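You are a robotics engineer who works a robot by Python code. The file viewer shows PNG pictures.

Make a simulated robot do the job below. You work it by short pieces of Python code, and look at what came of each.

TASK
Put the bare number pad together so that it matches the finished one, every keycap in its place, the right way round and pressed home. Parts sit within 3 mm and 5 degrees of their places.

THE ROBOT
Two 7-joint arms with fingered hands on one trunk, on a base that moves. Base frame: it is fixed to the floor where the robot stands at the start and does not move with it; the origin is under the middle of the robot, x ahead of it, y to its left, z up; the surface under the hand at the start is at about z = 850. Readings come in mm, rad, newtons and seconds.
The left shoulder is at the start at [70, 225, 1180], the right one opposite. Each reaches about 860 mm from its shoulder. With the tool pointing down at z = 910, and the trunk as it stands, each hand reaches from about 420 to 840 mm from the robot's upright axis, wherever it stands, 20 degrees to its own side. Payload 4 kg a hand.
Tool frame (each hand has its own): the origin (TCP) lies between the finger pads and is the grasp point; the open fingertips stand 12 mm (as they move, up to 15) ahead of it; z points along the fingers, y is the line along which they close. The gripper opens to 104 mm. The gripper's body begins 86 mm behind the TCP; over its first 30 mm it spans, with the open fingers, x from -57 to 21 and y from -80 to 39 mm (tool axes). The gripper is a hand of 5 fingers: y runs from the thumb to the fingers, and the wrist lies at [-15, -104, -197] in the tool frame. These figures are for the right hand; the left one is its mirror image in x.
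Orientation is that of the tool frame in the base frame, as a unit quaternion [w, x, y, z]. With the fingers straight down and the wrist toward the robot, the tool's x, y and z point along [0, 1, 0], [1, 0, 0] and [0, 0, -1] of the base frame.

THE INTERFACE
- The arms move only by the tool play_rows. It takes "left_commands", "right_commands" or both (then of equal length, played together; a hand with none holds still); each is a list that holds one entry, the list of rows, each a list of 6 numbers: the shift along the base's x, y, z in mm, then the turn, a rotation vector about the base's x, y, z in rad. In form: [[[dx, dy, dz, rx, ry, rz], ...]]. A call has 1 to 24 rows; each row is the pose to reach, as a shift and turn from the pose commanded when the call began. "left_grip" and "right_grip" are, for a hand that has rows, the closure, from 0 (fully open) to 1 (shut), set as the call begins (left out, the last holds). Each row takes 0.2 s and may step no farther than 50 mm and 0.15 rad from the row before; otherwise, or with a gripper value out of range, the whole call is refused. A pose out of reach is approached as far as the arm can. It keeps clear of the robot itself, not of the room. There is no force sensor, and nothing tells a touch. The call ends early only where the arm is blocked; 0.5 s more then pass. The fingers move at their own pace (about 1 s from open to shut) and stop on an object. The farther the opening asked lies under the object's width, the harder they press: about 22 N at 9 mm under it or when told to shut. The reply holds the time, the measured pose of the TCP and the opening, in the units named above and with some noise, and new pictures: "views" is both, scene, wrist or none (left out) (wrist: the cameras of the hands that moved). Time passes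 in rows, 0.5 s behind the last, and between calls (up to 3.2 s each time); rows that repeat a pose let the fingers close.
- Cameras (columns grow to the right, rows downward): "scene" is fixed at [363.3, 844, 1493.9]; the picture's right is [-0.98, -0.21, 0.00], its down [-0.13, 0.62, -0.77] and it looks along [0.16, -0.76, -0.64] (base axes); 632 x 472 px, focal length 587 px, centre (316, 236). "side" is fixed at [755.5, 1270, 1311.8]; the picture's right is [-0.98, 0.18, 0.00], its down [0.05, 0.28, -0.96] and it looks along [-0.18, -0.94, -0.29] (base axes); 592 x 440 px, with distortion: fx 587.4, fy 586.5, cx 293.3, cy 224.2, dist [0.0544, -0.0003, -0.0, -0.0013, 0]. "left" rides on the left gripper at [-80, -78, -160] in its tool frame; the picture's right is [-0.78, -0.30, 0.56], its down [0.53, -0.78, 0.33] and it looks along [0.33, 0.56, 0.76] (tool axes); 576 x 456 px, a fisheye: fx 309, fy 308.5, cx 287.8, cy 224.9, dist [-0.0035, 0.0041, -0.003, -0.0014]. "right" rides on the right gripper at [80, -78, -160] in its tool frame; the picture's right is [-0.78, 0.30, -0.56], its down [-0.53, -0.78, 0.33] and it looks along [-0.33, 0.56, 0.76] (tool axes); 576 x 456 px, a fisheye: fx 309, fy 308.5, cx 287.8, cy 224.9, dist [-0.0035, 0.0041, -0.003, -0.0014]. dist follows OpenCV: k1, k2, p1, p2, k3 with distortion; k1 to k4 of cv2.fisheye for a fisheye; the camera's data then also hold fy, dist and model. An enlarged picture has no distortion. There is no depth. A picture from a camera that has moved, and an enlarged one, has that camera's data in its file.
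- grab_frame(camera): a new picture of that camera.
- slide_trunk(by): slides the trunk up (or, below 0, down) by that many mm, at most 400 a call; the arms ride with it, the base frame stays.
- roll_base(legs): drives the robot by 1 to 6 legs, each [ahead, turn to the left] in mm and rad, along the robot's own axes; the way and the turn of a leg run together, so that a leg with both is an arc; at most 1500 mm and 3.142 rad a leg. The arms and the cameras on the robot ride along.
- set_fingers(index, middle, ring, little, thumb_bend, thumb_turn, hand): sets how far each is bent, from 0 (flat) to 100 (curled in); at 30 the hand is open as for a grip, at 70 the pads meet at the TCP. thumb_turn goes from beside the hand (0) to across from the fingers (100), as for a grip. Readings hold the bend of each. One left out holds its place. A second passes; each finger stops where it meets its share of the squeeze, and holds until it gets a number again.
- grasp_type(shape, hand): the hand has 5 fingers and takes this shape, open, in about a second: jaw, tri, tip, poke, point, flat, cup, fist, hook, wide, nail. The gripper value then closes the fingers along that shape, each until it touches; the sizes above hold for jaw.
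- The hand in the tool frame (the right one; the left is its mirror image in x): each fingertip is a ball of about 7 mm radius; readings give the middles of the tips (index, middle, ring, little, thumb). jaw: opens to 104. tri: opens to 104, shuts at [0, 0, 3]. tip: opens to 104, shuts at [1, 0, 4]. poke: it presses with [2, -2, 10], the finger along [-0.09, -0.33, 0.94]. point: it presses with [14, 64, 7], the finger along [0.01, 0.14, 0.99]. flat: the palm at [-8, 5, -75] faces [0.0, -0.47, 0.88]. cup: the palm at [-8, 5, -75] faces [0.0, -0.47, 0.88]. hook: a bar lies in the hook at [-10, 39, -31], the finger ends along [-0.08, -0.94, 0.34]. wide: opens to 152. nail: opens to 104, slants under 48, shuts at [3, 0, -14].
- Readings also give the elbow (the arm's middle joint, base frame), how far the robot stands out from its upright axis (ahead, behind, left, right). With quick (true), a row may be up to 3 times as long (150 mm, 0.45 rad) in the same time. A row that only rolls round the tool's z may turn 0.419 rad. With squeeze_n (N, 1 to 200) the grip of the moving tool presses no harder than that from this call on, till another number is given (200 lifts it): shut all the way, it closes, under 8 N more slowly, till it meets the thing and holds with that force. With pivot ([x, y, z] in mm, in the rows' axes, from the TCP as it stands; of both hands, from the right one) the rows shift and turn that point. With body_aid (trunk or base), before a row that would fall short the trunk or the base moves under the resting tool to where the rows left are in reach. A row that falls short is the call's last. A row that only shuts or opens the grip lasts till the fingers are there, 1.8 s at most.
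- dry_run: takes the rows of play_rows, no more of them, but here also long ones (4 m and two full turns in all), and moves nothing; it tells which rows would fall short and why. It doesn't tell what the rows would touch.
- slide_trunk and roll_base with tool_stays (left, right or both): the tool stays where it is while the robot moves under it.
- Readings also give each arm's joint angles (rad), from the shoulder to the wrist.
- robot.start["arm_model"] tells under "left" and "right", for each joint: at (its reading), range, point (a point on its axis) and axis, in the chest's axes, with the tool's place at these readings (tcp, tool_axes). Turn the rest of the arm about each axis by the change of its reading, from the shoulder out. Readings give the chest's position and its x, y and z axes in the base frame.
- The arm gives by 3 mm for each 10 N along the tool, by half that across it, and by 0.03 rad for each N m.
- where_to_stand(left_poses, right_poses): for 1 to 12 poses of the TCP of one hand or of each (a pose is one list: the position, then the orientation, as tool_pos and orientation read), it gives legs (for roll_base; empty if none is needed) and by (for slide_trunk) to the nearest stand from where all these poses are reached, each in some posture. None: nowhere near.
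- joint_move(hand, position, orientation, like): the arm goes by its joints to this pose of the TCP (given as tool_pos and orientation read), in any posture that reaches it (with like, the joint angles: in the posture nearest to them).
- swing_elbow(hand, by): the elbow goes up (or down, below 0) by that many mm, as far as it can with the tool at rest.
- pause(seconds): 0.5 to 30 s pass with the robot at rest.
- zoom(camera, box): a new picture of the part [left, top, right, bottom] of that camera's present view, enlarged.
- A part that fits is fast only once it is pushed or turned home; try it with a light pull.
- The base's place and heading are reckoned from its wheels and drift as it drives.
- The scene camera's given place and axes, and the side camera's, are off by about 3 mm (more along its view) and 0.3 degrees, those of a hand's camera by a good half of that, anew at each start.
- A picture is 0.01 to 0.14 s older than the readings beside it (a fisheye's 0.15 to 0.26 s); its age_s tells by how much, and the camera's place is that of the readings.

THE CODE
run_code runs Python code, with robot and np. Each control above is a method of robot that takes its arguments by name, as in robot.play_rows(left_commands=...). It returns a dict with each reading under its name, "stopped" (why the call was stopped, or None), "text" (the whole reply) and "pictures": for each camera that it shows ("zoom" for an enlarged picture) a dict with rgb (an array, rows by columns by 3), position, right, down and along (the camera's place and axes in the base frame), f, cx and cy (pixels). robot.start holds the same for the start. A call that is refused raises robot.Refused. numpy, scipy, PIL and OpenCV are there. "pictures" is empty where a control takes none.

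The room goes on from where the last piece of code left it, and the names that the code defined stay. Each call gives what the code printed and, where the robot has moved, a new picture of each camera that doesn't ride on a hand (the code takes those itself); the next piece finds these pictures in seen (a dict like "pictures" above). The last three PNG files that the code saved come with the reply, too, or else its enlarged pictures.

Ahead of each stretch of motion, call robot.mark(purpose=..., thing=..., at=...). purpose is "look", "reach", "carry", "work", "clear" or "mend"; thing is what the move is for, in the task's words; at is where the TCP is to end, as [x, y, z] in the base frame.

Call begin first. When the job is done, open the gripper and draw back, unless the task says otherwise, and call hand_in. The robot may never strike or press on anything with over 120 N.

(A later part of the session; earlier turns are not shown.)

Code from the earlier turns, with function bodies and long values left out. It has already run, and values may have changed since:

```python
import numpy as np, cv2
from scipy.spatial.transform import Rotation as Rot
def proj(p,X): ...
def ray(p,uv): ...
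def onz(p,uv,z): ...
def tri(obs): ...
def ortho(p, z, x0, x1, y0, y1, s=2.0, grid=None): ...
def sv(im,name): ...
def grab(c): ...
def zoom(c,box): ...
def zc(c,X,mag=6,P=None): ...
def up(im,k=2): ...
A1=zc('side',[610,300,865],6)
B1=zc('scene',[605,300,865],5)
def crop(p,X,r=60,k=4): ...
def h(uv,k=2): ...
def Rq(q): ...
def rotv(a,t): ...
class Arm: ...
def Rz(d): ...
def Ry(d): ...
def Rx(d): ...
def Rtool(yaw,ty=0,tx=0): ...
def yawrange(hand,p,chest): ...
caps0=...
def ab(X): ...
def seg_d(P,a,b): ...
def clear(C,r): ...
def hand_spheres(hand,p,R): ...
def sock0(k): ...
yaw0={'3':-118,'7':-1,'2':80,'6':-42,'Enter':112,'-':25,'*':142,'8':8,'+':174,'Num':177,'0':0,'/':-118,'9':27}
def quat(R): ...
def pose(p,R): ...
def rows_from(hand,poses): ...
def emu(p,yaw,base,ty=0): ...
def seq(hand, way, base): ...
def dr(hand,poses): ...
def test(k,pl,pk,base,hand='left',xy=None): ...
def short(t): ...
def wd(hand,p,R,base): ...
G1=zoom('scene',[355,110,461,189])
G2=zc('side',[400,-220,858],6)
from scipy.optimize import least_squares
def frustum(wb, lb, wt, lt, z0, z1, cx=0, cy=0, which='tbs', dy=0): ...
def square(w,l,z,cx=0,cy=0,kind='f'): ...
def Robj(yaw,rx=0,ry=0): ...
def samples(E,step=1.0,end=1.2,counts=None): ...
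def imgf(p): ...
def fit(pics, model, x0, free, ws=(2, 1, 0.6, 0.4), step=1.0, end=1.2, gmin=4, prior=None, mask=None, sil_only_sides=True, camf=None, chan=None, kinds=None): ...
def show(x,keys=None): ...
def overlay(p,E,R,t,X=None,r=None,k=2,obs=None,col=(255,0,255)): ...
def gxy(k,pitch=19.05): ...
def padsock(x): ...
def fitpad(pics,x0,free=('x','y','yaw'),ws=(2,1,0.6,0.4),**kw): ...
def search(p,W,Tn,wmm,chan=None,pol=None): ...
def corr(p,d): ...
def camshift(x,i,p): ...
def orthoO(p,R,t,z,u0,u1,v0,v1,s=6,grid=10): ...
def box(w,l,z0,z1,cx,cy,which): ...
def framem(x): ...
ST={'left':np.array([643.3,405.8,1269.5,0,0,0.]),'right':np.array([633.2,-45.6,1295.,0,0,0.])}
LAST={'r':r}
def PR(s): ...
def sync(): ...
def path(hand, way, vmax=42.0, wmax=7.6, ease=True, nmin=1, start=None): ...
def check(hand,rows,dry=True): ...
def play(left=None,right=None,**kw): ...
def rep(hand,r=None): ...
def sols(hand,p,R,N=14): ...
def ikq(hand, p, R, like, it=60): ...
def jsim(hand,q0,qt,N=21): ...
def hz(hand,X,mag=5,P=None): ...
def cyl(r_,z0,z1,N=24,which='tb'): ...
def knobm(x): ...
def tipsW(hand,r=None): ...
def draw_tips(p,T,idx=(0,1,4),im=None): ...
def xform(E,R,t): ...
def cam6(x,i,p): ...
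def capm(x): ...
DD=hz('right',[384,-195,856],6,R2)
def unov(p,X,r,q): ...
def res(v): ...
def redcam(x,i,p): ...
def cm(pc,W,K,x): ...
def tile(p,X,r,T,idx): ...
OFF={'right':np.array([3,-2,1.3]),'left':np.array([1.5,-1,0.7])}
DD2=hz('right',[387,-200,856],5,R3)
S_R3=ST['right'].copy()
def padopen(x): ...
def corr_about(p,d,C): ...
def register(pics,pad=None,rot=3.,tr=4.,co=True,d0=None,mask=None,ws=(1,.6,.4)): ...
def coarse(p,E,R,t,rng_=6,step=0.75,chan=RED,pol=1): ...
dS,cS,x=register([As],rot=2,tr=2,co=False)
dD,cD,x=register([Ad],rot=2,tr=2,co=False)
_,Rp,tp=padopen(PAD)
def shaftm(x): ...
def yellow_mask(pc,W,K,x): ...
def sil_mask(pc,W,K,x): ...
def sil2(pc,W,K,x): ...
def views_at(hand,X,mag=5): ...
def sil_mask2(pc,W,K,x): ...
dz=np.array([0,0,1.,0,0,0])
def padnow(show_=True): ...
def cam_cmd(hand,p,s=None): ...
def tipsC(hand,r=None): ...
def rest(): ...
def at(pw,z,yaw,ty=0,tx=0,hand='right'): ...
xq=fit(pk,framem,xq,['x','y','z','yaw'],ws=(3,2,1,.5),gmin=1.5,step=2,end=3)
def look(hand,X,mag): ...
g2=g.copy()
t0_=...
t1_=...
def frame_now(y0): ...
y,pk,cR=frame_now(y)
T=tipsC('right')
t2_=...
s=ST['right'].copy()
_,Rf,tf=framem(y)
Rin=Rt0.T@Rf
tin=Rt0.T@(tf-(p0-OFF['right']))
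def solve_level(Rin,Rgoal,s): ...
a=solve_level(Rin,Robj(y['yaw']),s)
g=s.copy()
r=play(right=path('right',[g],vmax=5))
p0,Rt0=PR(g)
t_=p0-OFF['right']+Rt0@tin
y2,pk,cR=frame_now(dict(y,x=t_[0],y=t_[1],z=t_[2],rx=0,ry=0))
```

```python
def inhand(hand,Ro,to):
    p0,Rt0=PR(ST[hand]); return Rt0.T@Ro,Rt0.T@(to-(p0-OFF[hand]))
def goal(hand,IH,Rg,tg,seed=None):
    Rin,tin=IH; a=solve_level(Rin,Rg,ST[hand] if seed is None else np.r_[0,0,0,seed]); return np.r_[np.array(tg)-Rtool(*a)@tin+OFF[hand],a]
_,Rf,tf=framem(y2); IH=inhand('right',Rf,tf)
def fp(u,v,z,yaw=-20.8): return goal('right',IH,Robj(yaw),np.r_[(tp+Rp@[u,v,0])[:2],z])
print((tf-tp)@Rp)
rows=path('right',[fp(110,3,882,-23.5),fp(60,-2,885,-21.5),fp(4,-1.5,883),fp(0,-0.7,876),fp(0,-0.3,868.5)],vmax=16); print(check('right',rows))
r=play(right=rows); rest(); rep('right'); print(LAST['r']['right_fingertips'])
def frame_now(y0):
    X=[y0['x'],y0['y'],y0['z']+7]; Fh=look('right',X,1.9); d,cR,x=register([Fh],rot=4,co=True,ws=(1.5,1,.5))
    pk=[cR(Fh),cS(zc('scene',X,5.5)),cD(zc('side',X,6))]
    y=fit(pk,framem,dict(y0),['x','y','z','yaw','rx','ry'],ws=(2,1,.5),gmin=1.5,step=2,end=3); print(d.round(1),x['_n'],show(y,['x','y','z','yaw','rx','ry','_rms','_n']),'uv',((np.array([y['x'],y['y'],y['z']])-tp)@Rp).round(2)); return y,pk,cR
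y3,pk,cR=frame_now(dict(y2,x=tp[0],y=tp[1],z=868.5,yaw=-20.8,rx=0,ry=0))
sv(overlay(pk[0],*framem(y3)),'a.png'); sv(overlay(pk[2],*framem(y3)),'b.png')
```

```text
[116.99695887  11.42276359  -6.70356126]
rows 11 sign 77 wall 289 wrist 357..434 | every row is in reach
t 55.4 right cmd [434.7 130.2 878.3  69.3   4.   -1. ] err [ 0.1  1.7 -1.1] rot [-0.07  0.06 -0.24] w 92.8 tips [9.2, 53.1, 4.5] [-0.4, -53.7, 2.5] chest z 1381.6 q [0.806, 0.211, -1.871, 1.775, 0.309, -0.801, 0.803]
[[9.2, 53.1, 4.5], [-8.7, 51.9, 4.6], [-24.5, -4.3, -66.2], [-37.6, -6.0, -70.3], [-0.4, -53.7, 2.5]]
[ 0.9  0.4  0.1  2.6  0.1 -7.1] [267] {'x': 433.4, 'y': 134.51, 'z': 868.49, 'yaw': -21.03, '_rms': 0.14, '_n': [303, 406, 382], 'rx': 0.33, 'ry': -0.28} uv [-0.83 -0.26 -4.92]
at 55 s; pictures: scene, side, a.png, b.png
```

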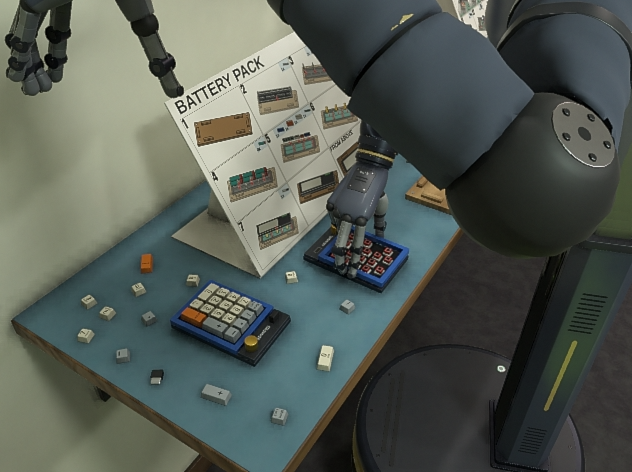

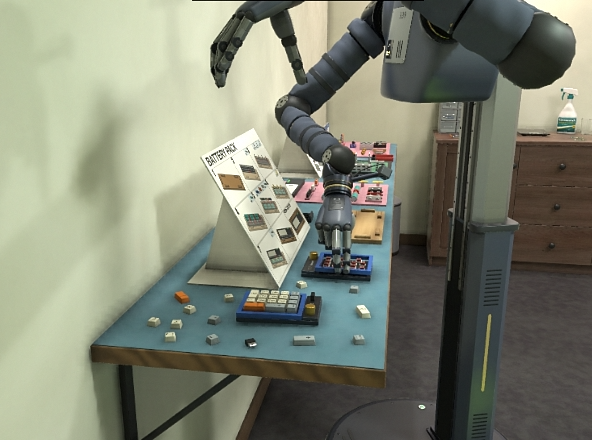

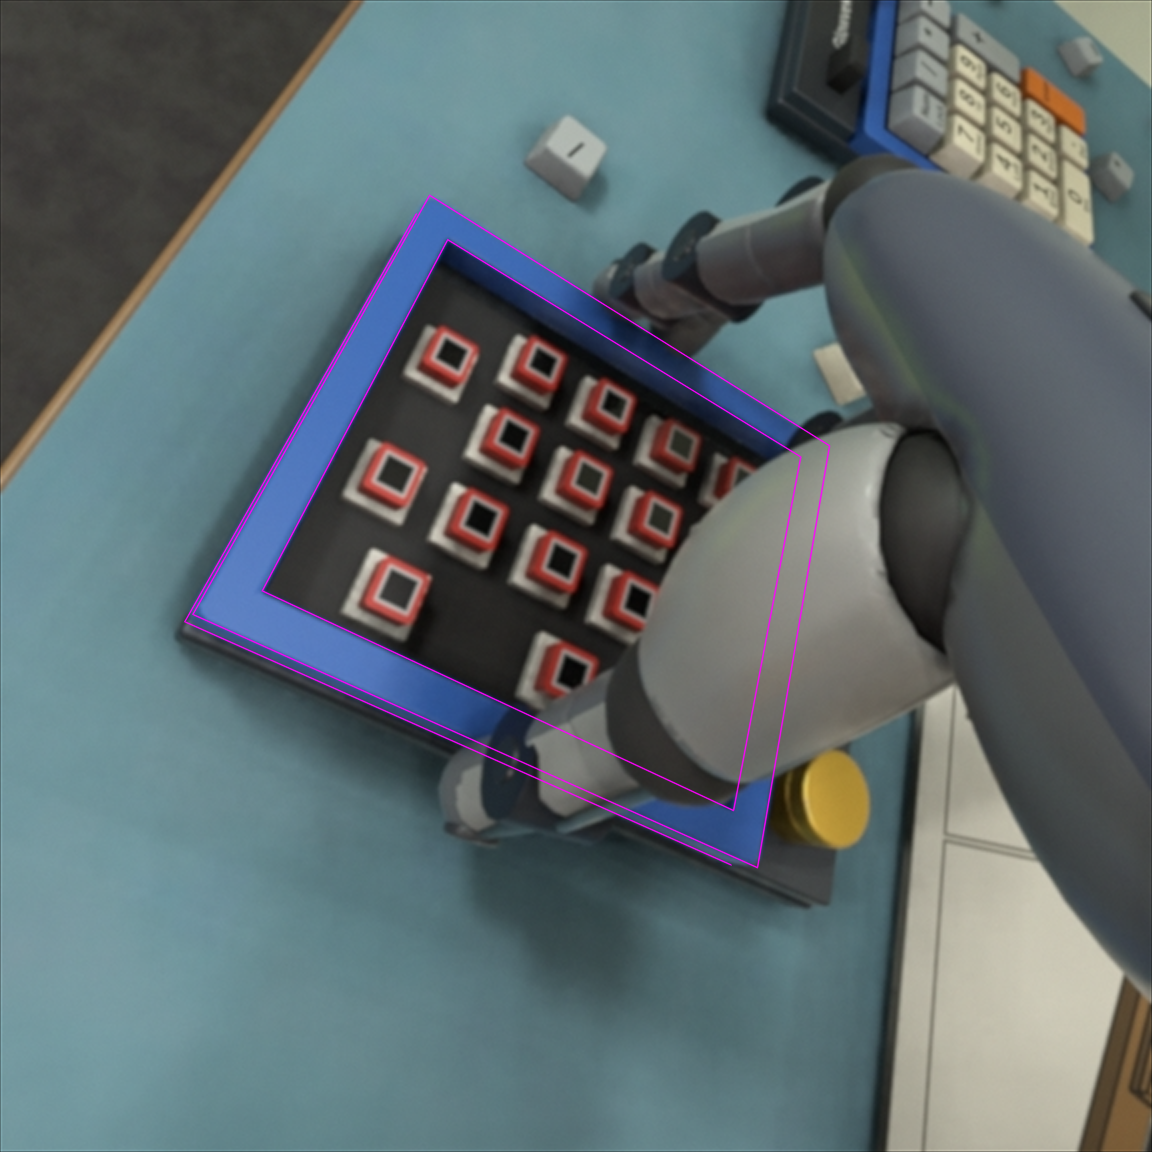

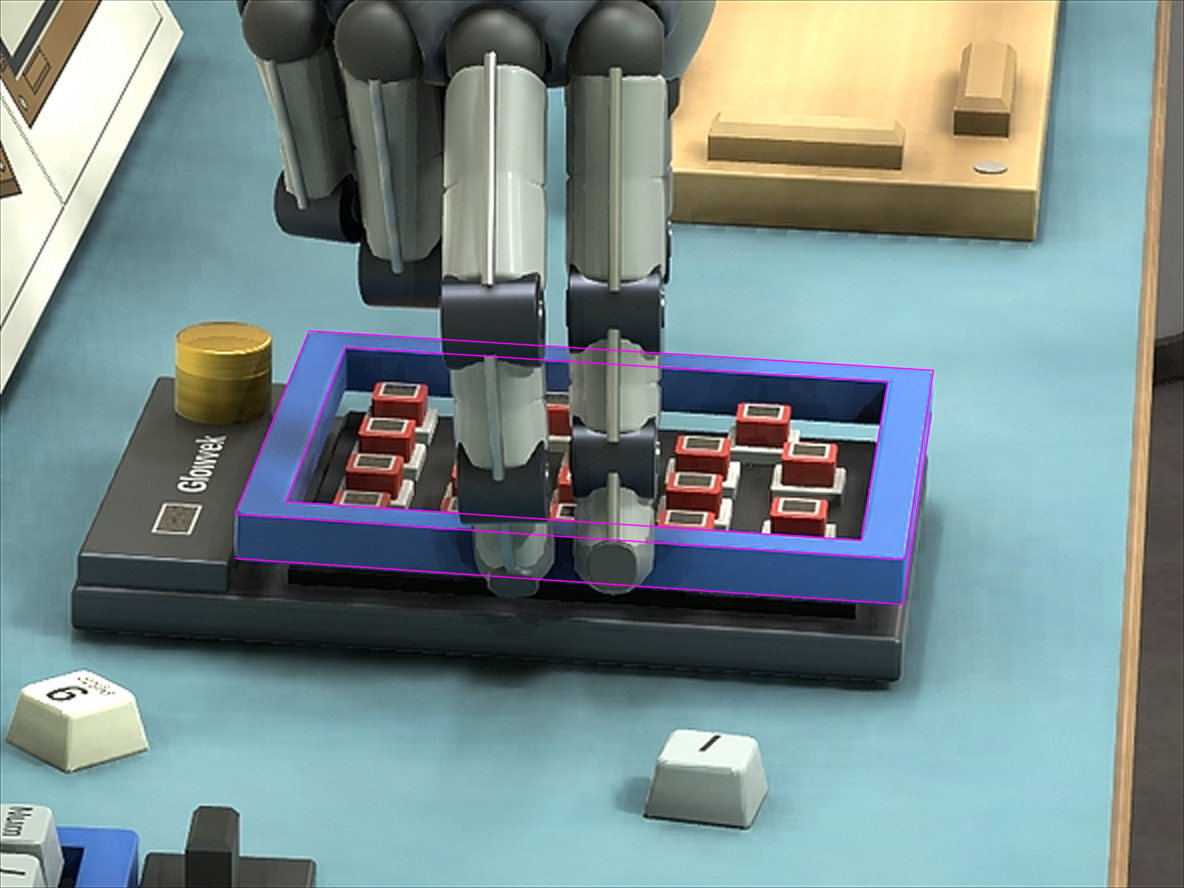

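```python
_,Rf,tf=framem(y3); IH=inhand('right',Rf,tf)
rows=np.array([fp(0,0,z) for z in (866.5,864.3,862.3,860.6)])
r=play(right=rows); rest(); rep('right')
y4,pk,cR=frame_now(dict(y3,x=tp[0],y=tp[1],z=861.3,yaw=-20.8,rx=0,ry=0))
sv(overlay(pk[1],*framem(y4)),'a.png'); sv(up(pk[2]['rgb']),'b.png')
# the finished pad, for the frame's seat height
def seat(x):
    E=box(95.6,115.4,0,x['h'],0,0,'t')+[e for e in box(92.6,26.4,-5,x['hh'],0,72.1,'t')]
    return E,Robj(x['yaw']),np.array([x['x'],x['y'],x['z']])
xs1=fit([cS(B1),cD(A1)],seat,dict(x=614.2,y=302.3,z=861.5,yaw=162.7,h=8.4,hh=5.5),['x','y','z','yaw','hh'],ws=(2,1,.5),gmin=1.5,step=2,end=3); print(show(xs1))
xs2=fit(pk[1:],seat,dict(x=tp[0],y=tp[1],z=861.3,yaw=-20.8,h=8.4,hh=5.5),['x','y','z','yaw','hh'],ws=(2,1,.5),gmin=1.5,step=2,end=3); print(show(xs2))
```

```text
t 56.8 right cmd [434.7 129.3 870.4  69.5   4.3  -1.3] err [-0.6 -0.7  1.3] rot [ 0.04 -0.12 -0.03] w 92.8 tips [9.2, 53.1, 4.5] [-0.4, -53.7, 2.5] chest z 1381.6 q [0.796, 0.216, -1.876, 1.756, 0.302, -0.768, 0.794]
[ 0.8  0.1  0.8  5.4 -2.1 -3. ] [259] {'x': 433.4, 'y': 133.39, 'z': 861.62, 'yaw': -20.59, '_rms': 0.14, '_n': [312, 402, 377], 'rx': 0.02, 'ry': 0.01} uv [  0.22   0.14 -11.79]
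{'x': 615.14, 'y': 302.5, 'z': 861.59, 'yaw': 162.76, 'h': 8.4, 'hh': 4.86, '_rms': 0.08, '_n': [293, 285]}
{'x': 433.36, 'y': 133.27, 'z': 861.36, 'yaw': -20.6, 'h': 8.4, 'hh': 5.2, '_rms': 0.13, '_n': [230, 280]}
at 57 s; pictures: scene, side, a.png, b.png
```

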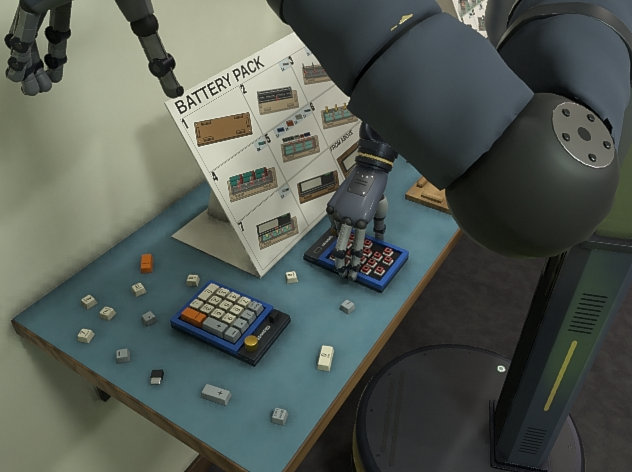

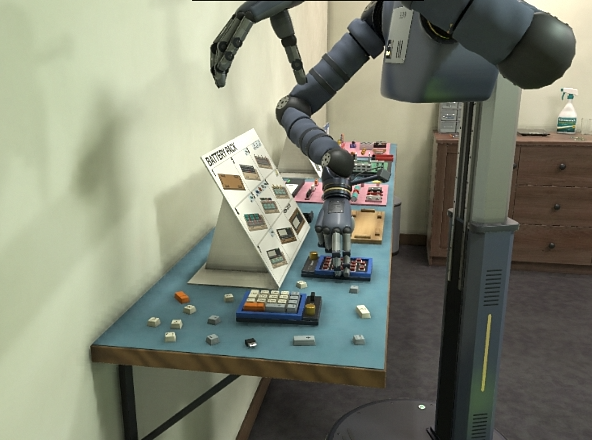

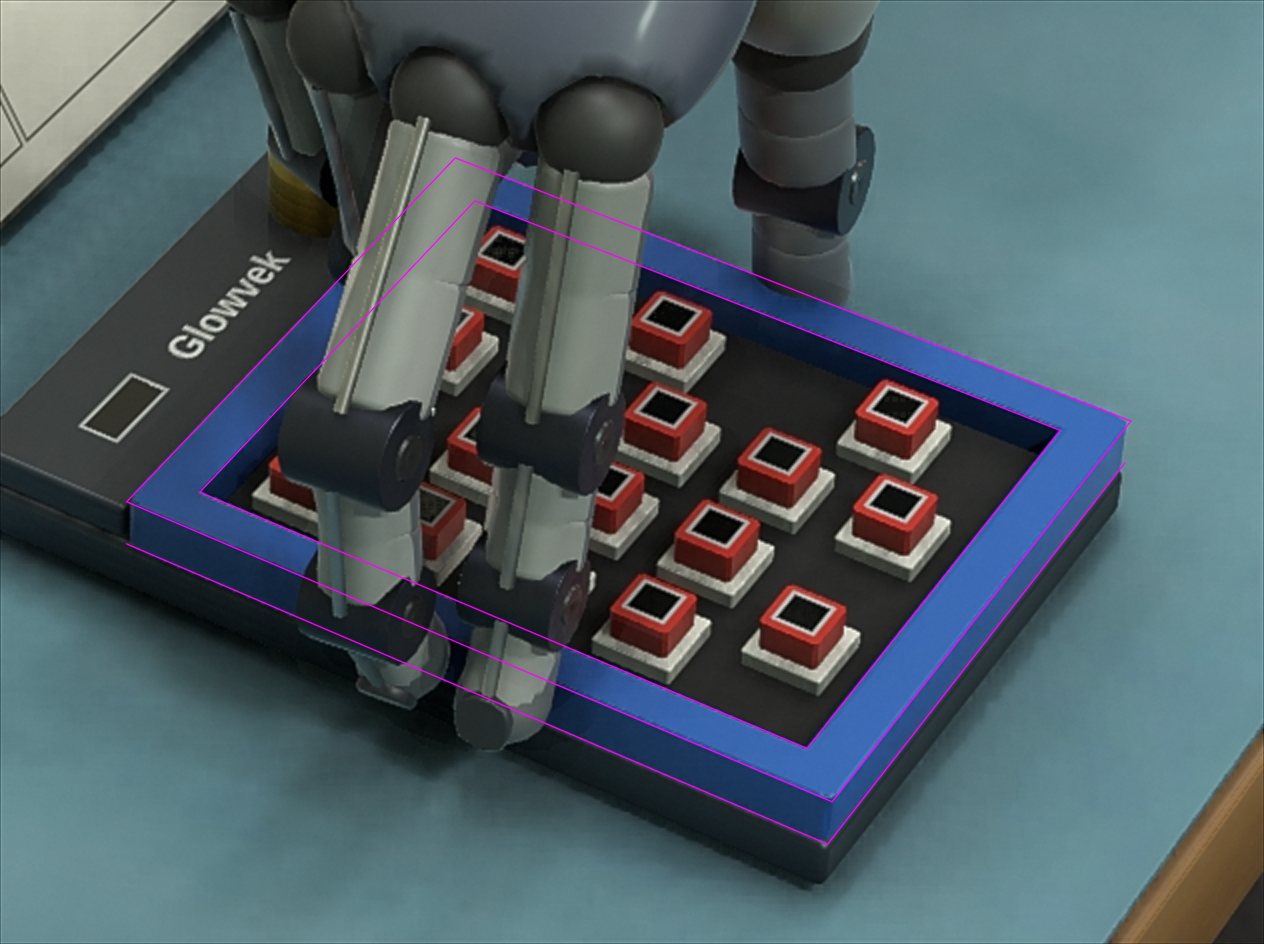

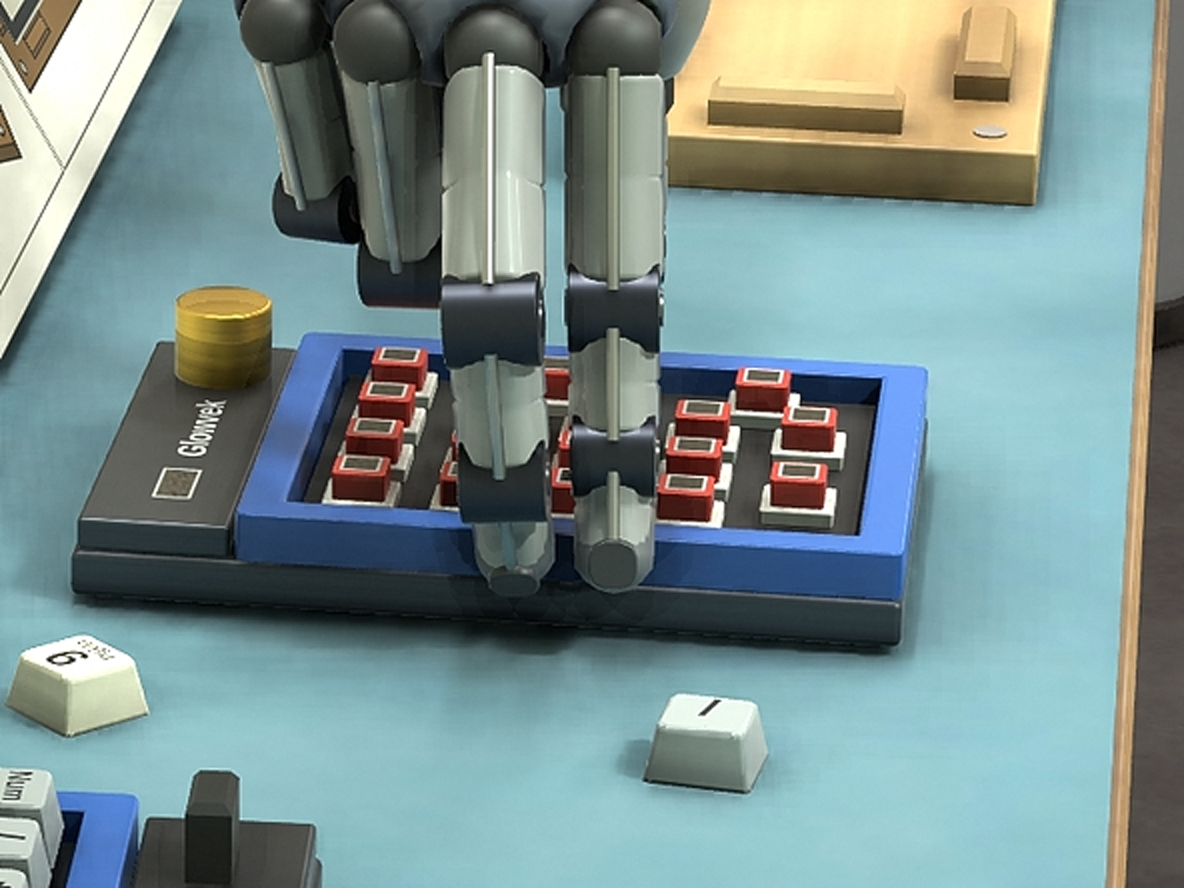

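```python
s=ST['right'].copy()
robot.mark(purpose='work',thing='blue frame',at=[float(s[0]),float(s[1]),float(s[2]-3.5)])
r=play(right=[s-2*dz,s-3.5*dz,s-3.5*dz,s+0.3*dz]); rep('right')
robot.mark(purpose='clear',thing='blue frame',at=[430.,110.,905.])
s=ST['right'].copy()
rows=np.vstack([[s,s+0.5*dz],path('right',[s+[0,0,14,0,0,0],(428,112,905,66,0,0)],vmax=20,start=s+0.5*dz)])
r=play(right=rows,right_grip=0.0,squeeze_n=200); rep('right')
r=robot.grasp_type(shape='tip',hand='right'); LAST['r']=r; print(r['right_fingertips'],r['right_grip_width'])
xp,As,Ad=padnow()
xs2=fit([As,Ad],seat,dict(x=tp[0],y=tp[1],z=861.3,yaw=-20.8,h=8.4,hh=5.5),['x','y','z','yaw','hh'],ws=(2,1,.5),gmin=1.5,step=2,end=3); print(show(xs2))
sv(up(Ad['rgb']),'a.png')
```

```text
t 58.1 right cmd [434.7 129.3 870.7  69.5   4.3  -1.3] err [-0.5 -1.9 -0.4] rot [ 0.04 -0.13  0.09] w 92.4 tips [8.7, 54.5, 4.7] [-0.4, -53.7, 2.5] chest z 1381.9 q [0.796, 0.22, -1.874, 1.758, 0.302, -0.764, 0.792]
t 64.6 right cmd [428. 112. 905.  66.  -0.  -0.] err [ 2.9  0.2 -0.7] rot [ 0.2  -0.16 -0.01] w 103.5 tips [8.8, 57.5, 3.3] [-0.5, -59.7, 1.7] chest z 1382.4 q [0.803, 0.251, -1.859, 1.923, 0.222, -0.983, 0.862]
[[0.2, 58.5, 2.1], [-9.3, -2.0, -42.0], [-24.8, -6.4, -54.2], [-36.0, -9.4, -62.6], [-0.5, -59.7, 1.7]] 96.2
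pad {'x': 433.34, 'y': 133.62, 'z': 873.41, 'yaw': -20.8, 'pitch': 19.0, 'wo': 7.0, '_rms': 0.05, '_n': [288, 300]}
{'x': 433.57, 'y': 132.95, 'z': 861.27, 'yaw': -20.72, 'h': 8.4, 'hh': 4.9, '_rms': 0.09, '_n': [244, 267]}
at 66 s; pictures: scene, side, a.png
```

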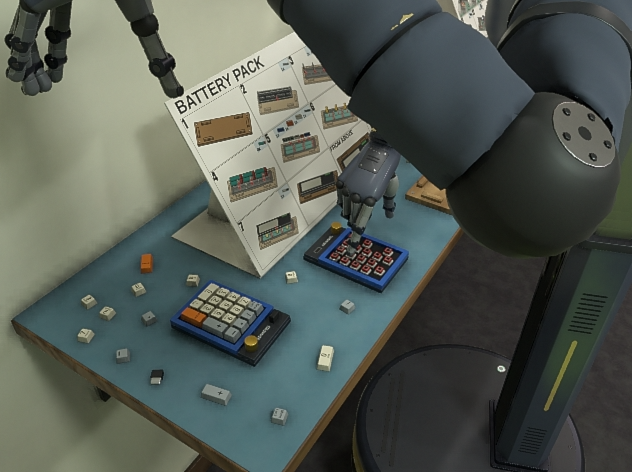

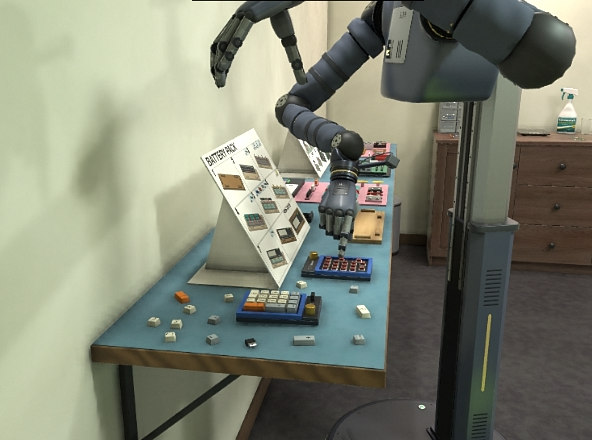

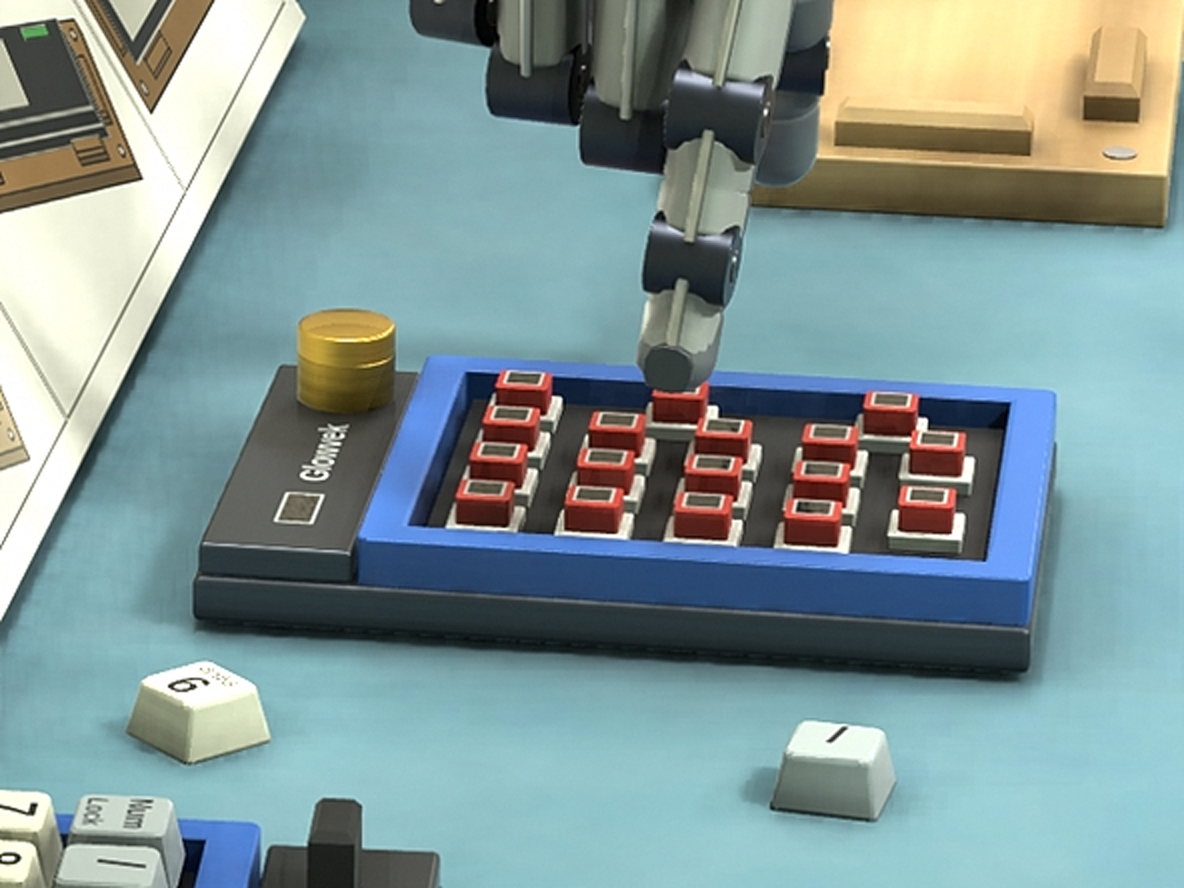

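```python
ZT=851.4
caps0.update({'.':(384.5,-198.0),'4':(356.5,-272),'1':(442,-358)}); yaw0.update({'.':-90,'4':-22,'1':-87})
hv=at(caps0['.'],878,0)
robot.mark(purpose='reach',thing='keycap . (Del)',at=[float(hv[0]),float(hv[1]),862.])
rows=path('right',[(410,10,912,48),(392,-150,902,12),hv+[0,4,6,1,0,0],hv]); print(check('right',rows))
r=play(right=rows,right_grip=0.69); rest(); rep('right'); print(LAST['r']['right_fingertips'])
R7=grab('right'); sv(up(R7['rgb']),'a.png')
C1_=look('right',[*caps0['.'],856],6); sv(up(C1_['rgb']),'b.png'); S_C1=ST['right'].copy()
```

```text
rows 11 sign 23 wall 240 wrist 289..384 | every row is in reach
t 69.3 right cmd [ 386.6 -201.6  878.    -0.     0.     0. ] err [-0.7 -1.1 -1.3] rot [ 0.16 -0.    0.16] w 29.9 tips [0.3, 22.0, 3.6] [-0.7, -23.4, 3.0] chest z 1382.4 q [0.297, 1.038, -1.758, 2.257, -0.531, -1.302, 1.834]
[[0.3, 22.0, 3.6], [-9.5, -4.4, -46.4], [-24.8, -6.4, -54.2], [-36.2, -8.1, -61.1], [-0.7, -23.4, 3.0]]
at 69 s; pictures: scene, side, a.png, b.png
```

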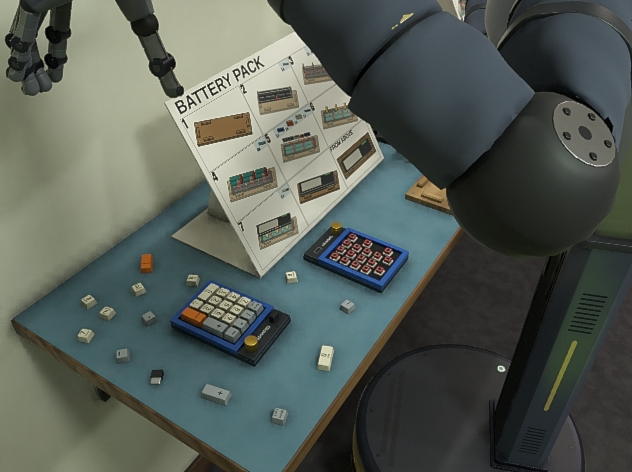

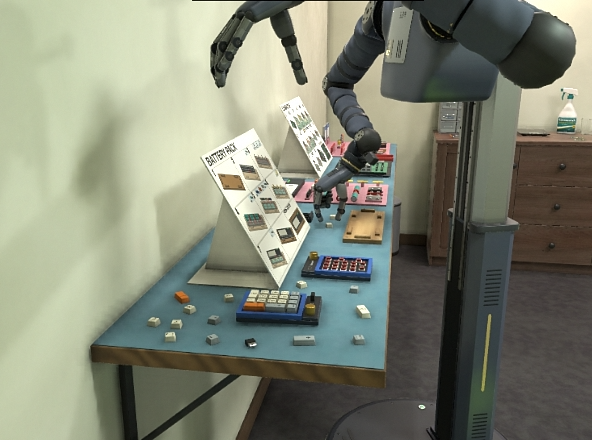

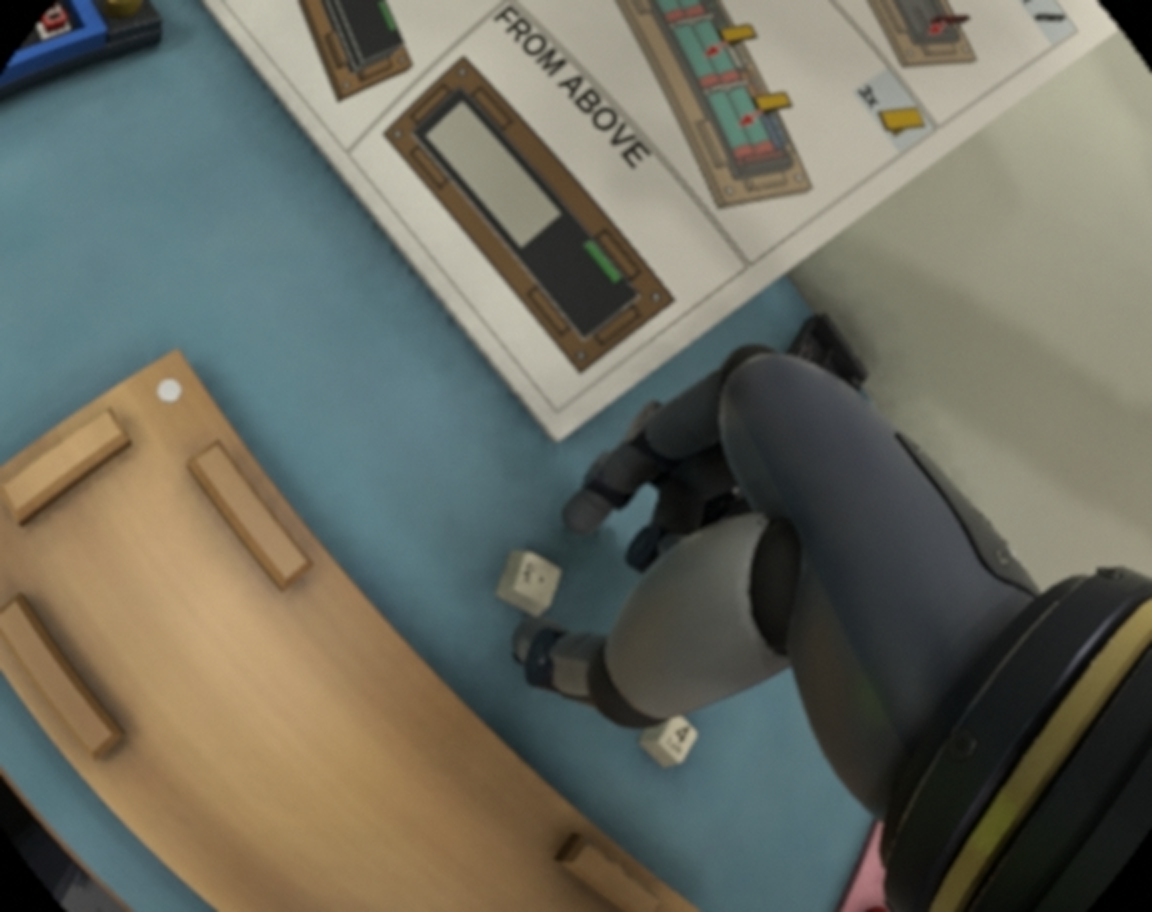

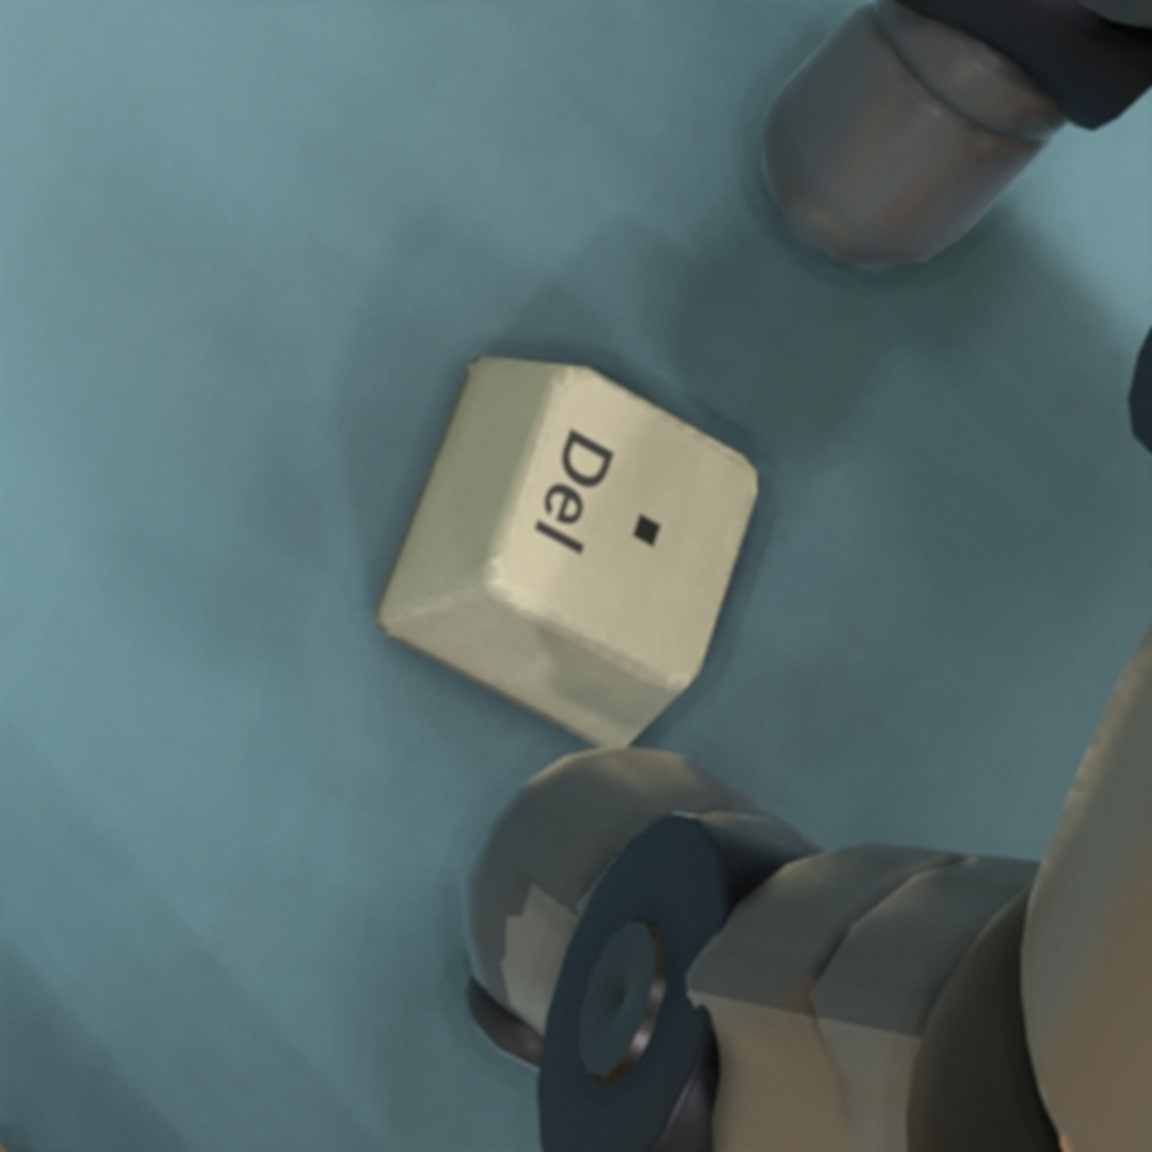

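```python
def capm(x):
    L=x.get('L',0); Wd=x.get('W',0)
    return frustum(x['wb']+Wd,x['wb']+L,x['wt']+Wd,x['wt']+L,x.get('z0',0.15),x['h'],dy=x.get('ty',0)),Robj(x['yaw'],x.get('rx',0),x.get('ry',0)),np.array([x['x'],x['y'],x['z']])
def capsil(pc,W,K,x):
    return np.ones(len(W),bool)
def fitcap(pics,x0,free,ws=(1.2,.7,.4,.25),prior=None,mask=None,inner=False,camf=None,gmin=1.5):
    # outline edges only, unless inner
    def mk(pc,W,K,x):
        E,R,t=capm(x); P,Tn,N1,N2,K,_=samples(E,0.6,1.6,CN[0]); v=pc['position']-W
        f1=(v*(N1@R.T)).sum(1)>0; f2=(v*(N2@R.T)).sum(1)>0
        m=(f1!=f2)|(inner&(K=='t'))
        return m&mask(pc,W,K,x) if mask else m
    CN=[samples(capm(x0)[0],0.6,1.6)[5]]
    return fit(pics,capm,x0,free,ws=ws,gmin=gmin,step=0.6,end=1.6,mask=mk,prior=prior,camf=camf)
xc0=dict(x=384.5,y=-198,z=ZT,yaw=-90,wb=18,wt=14,h=10,ty=0)
views=[C1_,cam_cmd('right',DD2,S_R3),cam_cmd('right',DD,np.array([412,-128,945,80,0,0.])),cS(G1),cD(G2)]
xs_=[]
for p in views:
    s_,dx,dy=coarse(p,*capm(xc0),rng_=6,step=.5,chan=None); y=fitcap([p],dict(xc0,x=xc0['x']+dx,y=xc0['y']+dy),['x','y','yaw']); xs_.append(y); print(show(y))
xj=dict(xs_[0]); fr=['x','y','yaw','wb','wt','h','ty']
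for i in range(1,5):
    xj[f'c{i}x']=xs_[0]['x']-xs_[i]['x']; xj[f'c{i}y']=xs_[0]['y']-xs_[i]['y']; fr+=[f'c{i}x',f'c{i}y']
xj=fitcap(views,xj,fr,camf=camshift,ws=(.7,.4,.25)); print(show(xj))
sv(np.vstack([np.hstack([overlay(camshift(xj,i,p),*capm(xj),X=[xj['x'],xj['y'],856],r=15,obs=xj['_obs'][i]) for i,p in list(enumerate(views))[:3]]),np.hstack([overlay(camshift(xj,i,p),*capm(xj),X=[xj['x'],xj['y'],856],r=15,obs=xj['_obs'][i]) for i,p in list(enumerate(views))[2:]])]),'a.png')
sv(up(zoom('right',[280,110,460,260])['rgb']),'b.png')
```

```text
{'x': 385.65, 'y': -197.75, 'z': 851.4, 'yaw': -88.73, 'wb': 18.0, 'wt': 14.0, 'h': 10.0, 'ty': 0.0, '_rms': 0.1, '_n': [93]}
{'x': 384.27, 'y': -197.26, 'z': 851.4, 'yaw': -88.67, 'wb': 18.0, 'wt': 14.0, 'h': 10.0, 'ty': 0.0, '_rms': 0.06, '_n': [75]}
{'x': 385.15, 'y': -198.08, 'z': 851.4, 'yaw': -88.59, 'wb': 18.0, 'wt': 14.0, 'h': 10.0, 'ty': 0.0, '_rms': 0.05, '_n': [104]}
{'x': 383.98, 'y': -196.92, 'z': 851.4, 'yaw': -88.8, 'wb': 18.0, 'wt': 14.0, 'h': 10.0, 'ty': 0.0, '_rms': 0.1, '_n': [107]}
{'x': 384.86, 'y': -194.84, 'z': 851.4, 'yaw': -91.32, 'wb': 18.0, 'wt': 14.0, 'h': 10.0, 'ty': 0.0, '_rms': 0.16, '_n': [106]}
{'x': 385.58, 'y': -197.71, 'z': 851.4, 'yaw': -88.71, 'wb': 17.79, 'wt': 13.69, 'h': 10.36, 'ty': -0.23, '_rms': 0.06, '_n': [106, 75, 107, 109, 106], 'c1x': 1.36, 'c1y': -0.56, 'c2x': 0.49, 'c2y': 0.36, 'c3x': 1.67, 'c3y': -0.92, 'c4x': 0.56, 'c4y': -3.24}
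at 69 s; pictures: a.png, b.png
```

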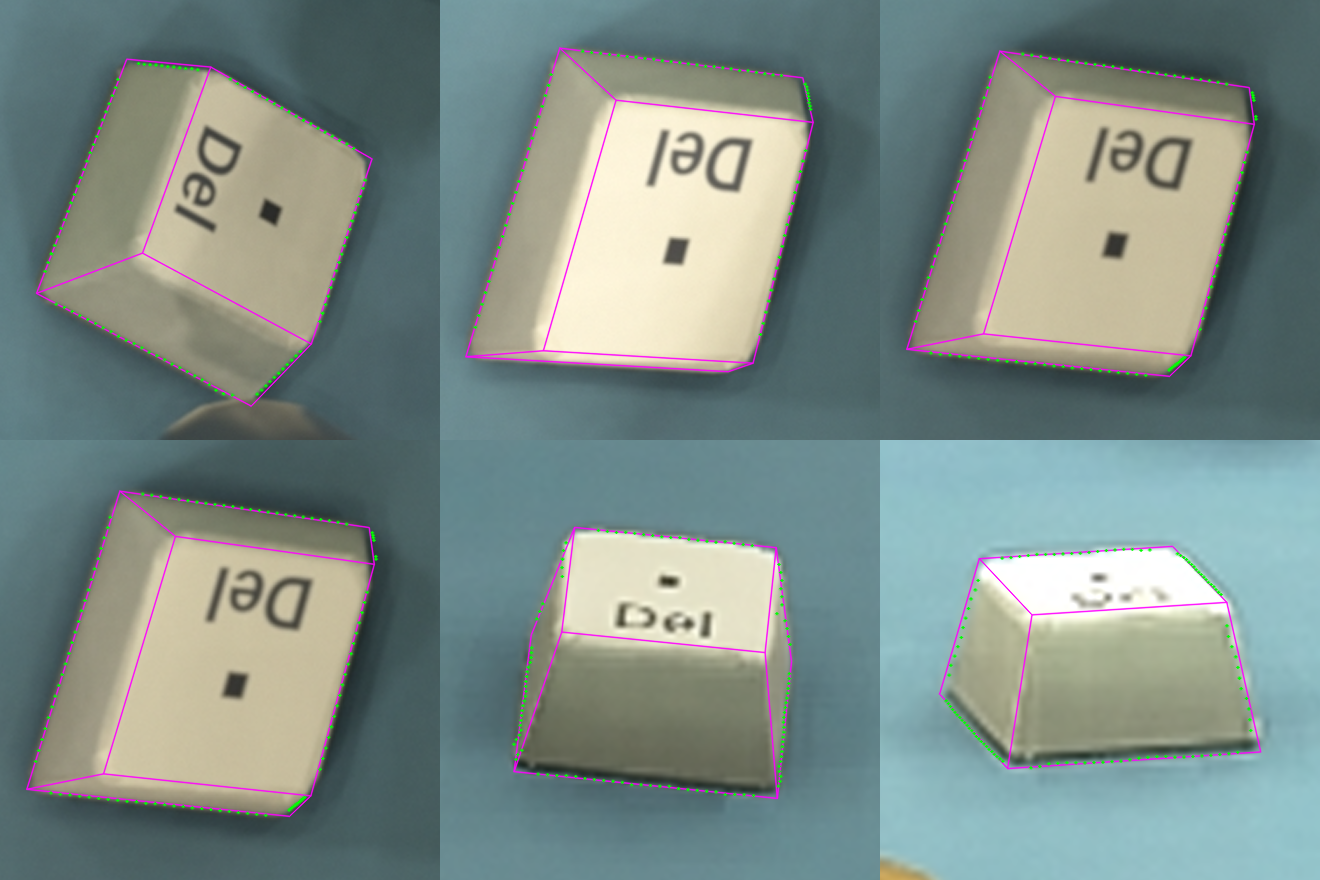

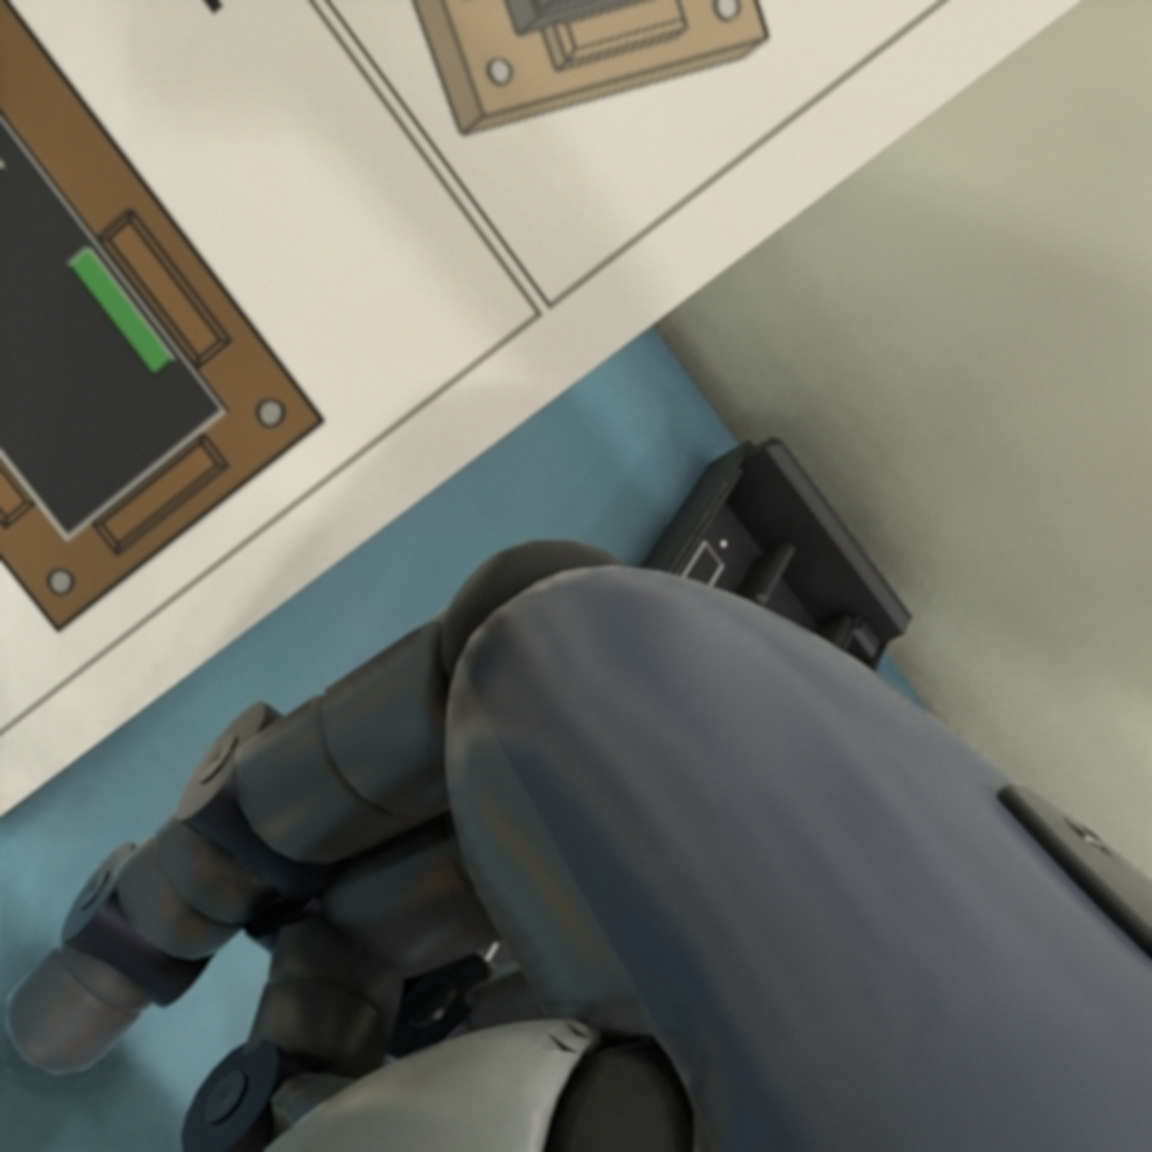

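```python
CAPS=dict(wb=17.8,wt=13.75,h=10.3,ty=0)
T=tipsC('right')
a,qa=tile(look('right',T[0],6),T[0],12,T,(0,)); b,qb=tile(look('right',T[4],6),T[4],12,T,(4,))
c,qc=tile(cD(zc('side',T[0],6)),T[0],12,T,(0,)); d,qd=tile(cD(zc('side',T[4],6)),T[4],12,T,(4,))
sv(np.clip(np.vstack([np.hstack([a,b]),np.hstack([c,d])])*1.3,0,255).astype(np.uint8),'a.png')
y=fitcap([C1_],dict(xs_[0],**CAPS),['x','y','yaw']); print(show(y))
y2=fitcap([C1_],dict(xs_[0],**CAPS),['x','y','z','yaw']); print(show(y2))
Dc=cD(zc('side',[385,-198,858],6)); y3=fitcap([C1_,Dc],y,['x','y','z','yaw'],ws=(1.5,1,.5,.3)); print(show(y3))
```

```text
{'x': 385.56, 'y': -197.65, 'z': 851.4, 'yaw': -88.49, 'wb': 17.8, 'wt': 13.75, 'h': 10.3, 'ty': 0.0, '_rms': 0.09, '_n': [101]}
{'x': 386.2, 'y': -198.31, 'z': 849.81, 'yaw': -88.57, 'wb': 17.8, 'wt': 13.75, 'h': 10.3, 'ty': 0.0, '_rms': 0.04, '_n': [106]}
{'x': 385.53, 'y': -197.61, 'z': 851.41, 'yaw': -88.13, 'wb': 17.8, 'wt': 13.75, 'h': 10.3, 'ty': 0.0, '_rms': 0.13, '_n': [103, 73]}
at 69 s; pictures: a.png
```

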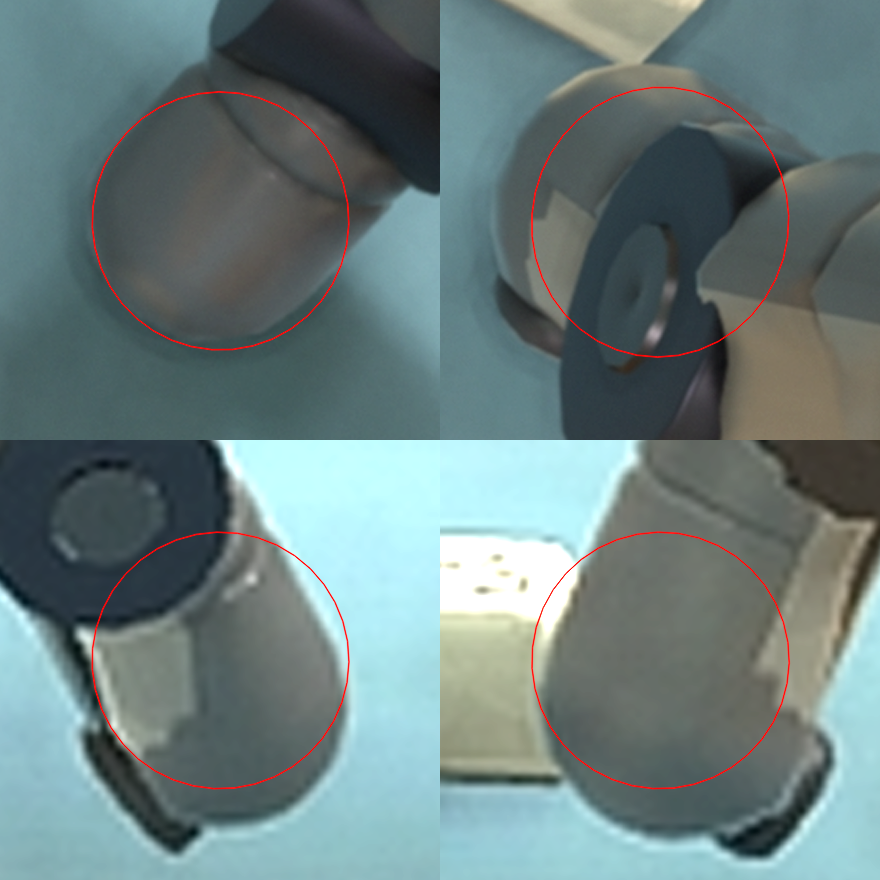

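```python
PINCH={'right':np.array([0.85,-0.5,0]),'left':np.array([-0.5,-0.5,0])}
def grasp_state(hand,xy,yaw,z,ty=0,tx=0):
    p=np.array([xy[0],xy[1],0])+OFF[hand]-Rtool(yaw,ty,tx)@PINCH[hand]; return np.array([p[0],p[1],z,yaw,ty,tx])
g=grasp_state('right',(y['x'],y['y']),y['yaw']+90,862.8)
r=play(right=[g+8*dz,g+2*dz,g])
r=play(right=[g],right_grip=1.0,squeeze_n=5); rest(); rep('right')
C2_=look('right',[y['x'],y['y'],858],6); Dc=cD(zc('side',[385,-198,858],6))
T=tipsC('right')
sv(np.hstack([overlay(C2_,*capm(y),X=[y['x'],y['y'],858],r=20),tile(Dc,[385,-198,858],25,T,())[0]]),'a.png'); sv(up(C2_['rgb']),'b.png')
```

```text
t 72.1 right cmd [ 388.2 -202.1  862.8    1.5    0.     0. ] err [ 0.6 -1.5  1.4] rot [ 0.08 -0.08  0.11] w 8.3 tips [0.6, 8.6, 4.1] [-0.5, -15.9, 3.4] chest z 1382.4 q [0.297, 1.023, -1.756, 2.206, -0.536, -1.255, 1.834]
at 72 s; pictures: scene, side, a.png, b.png
```

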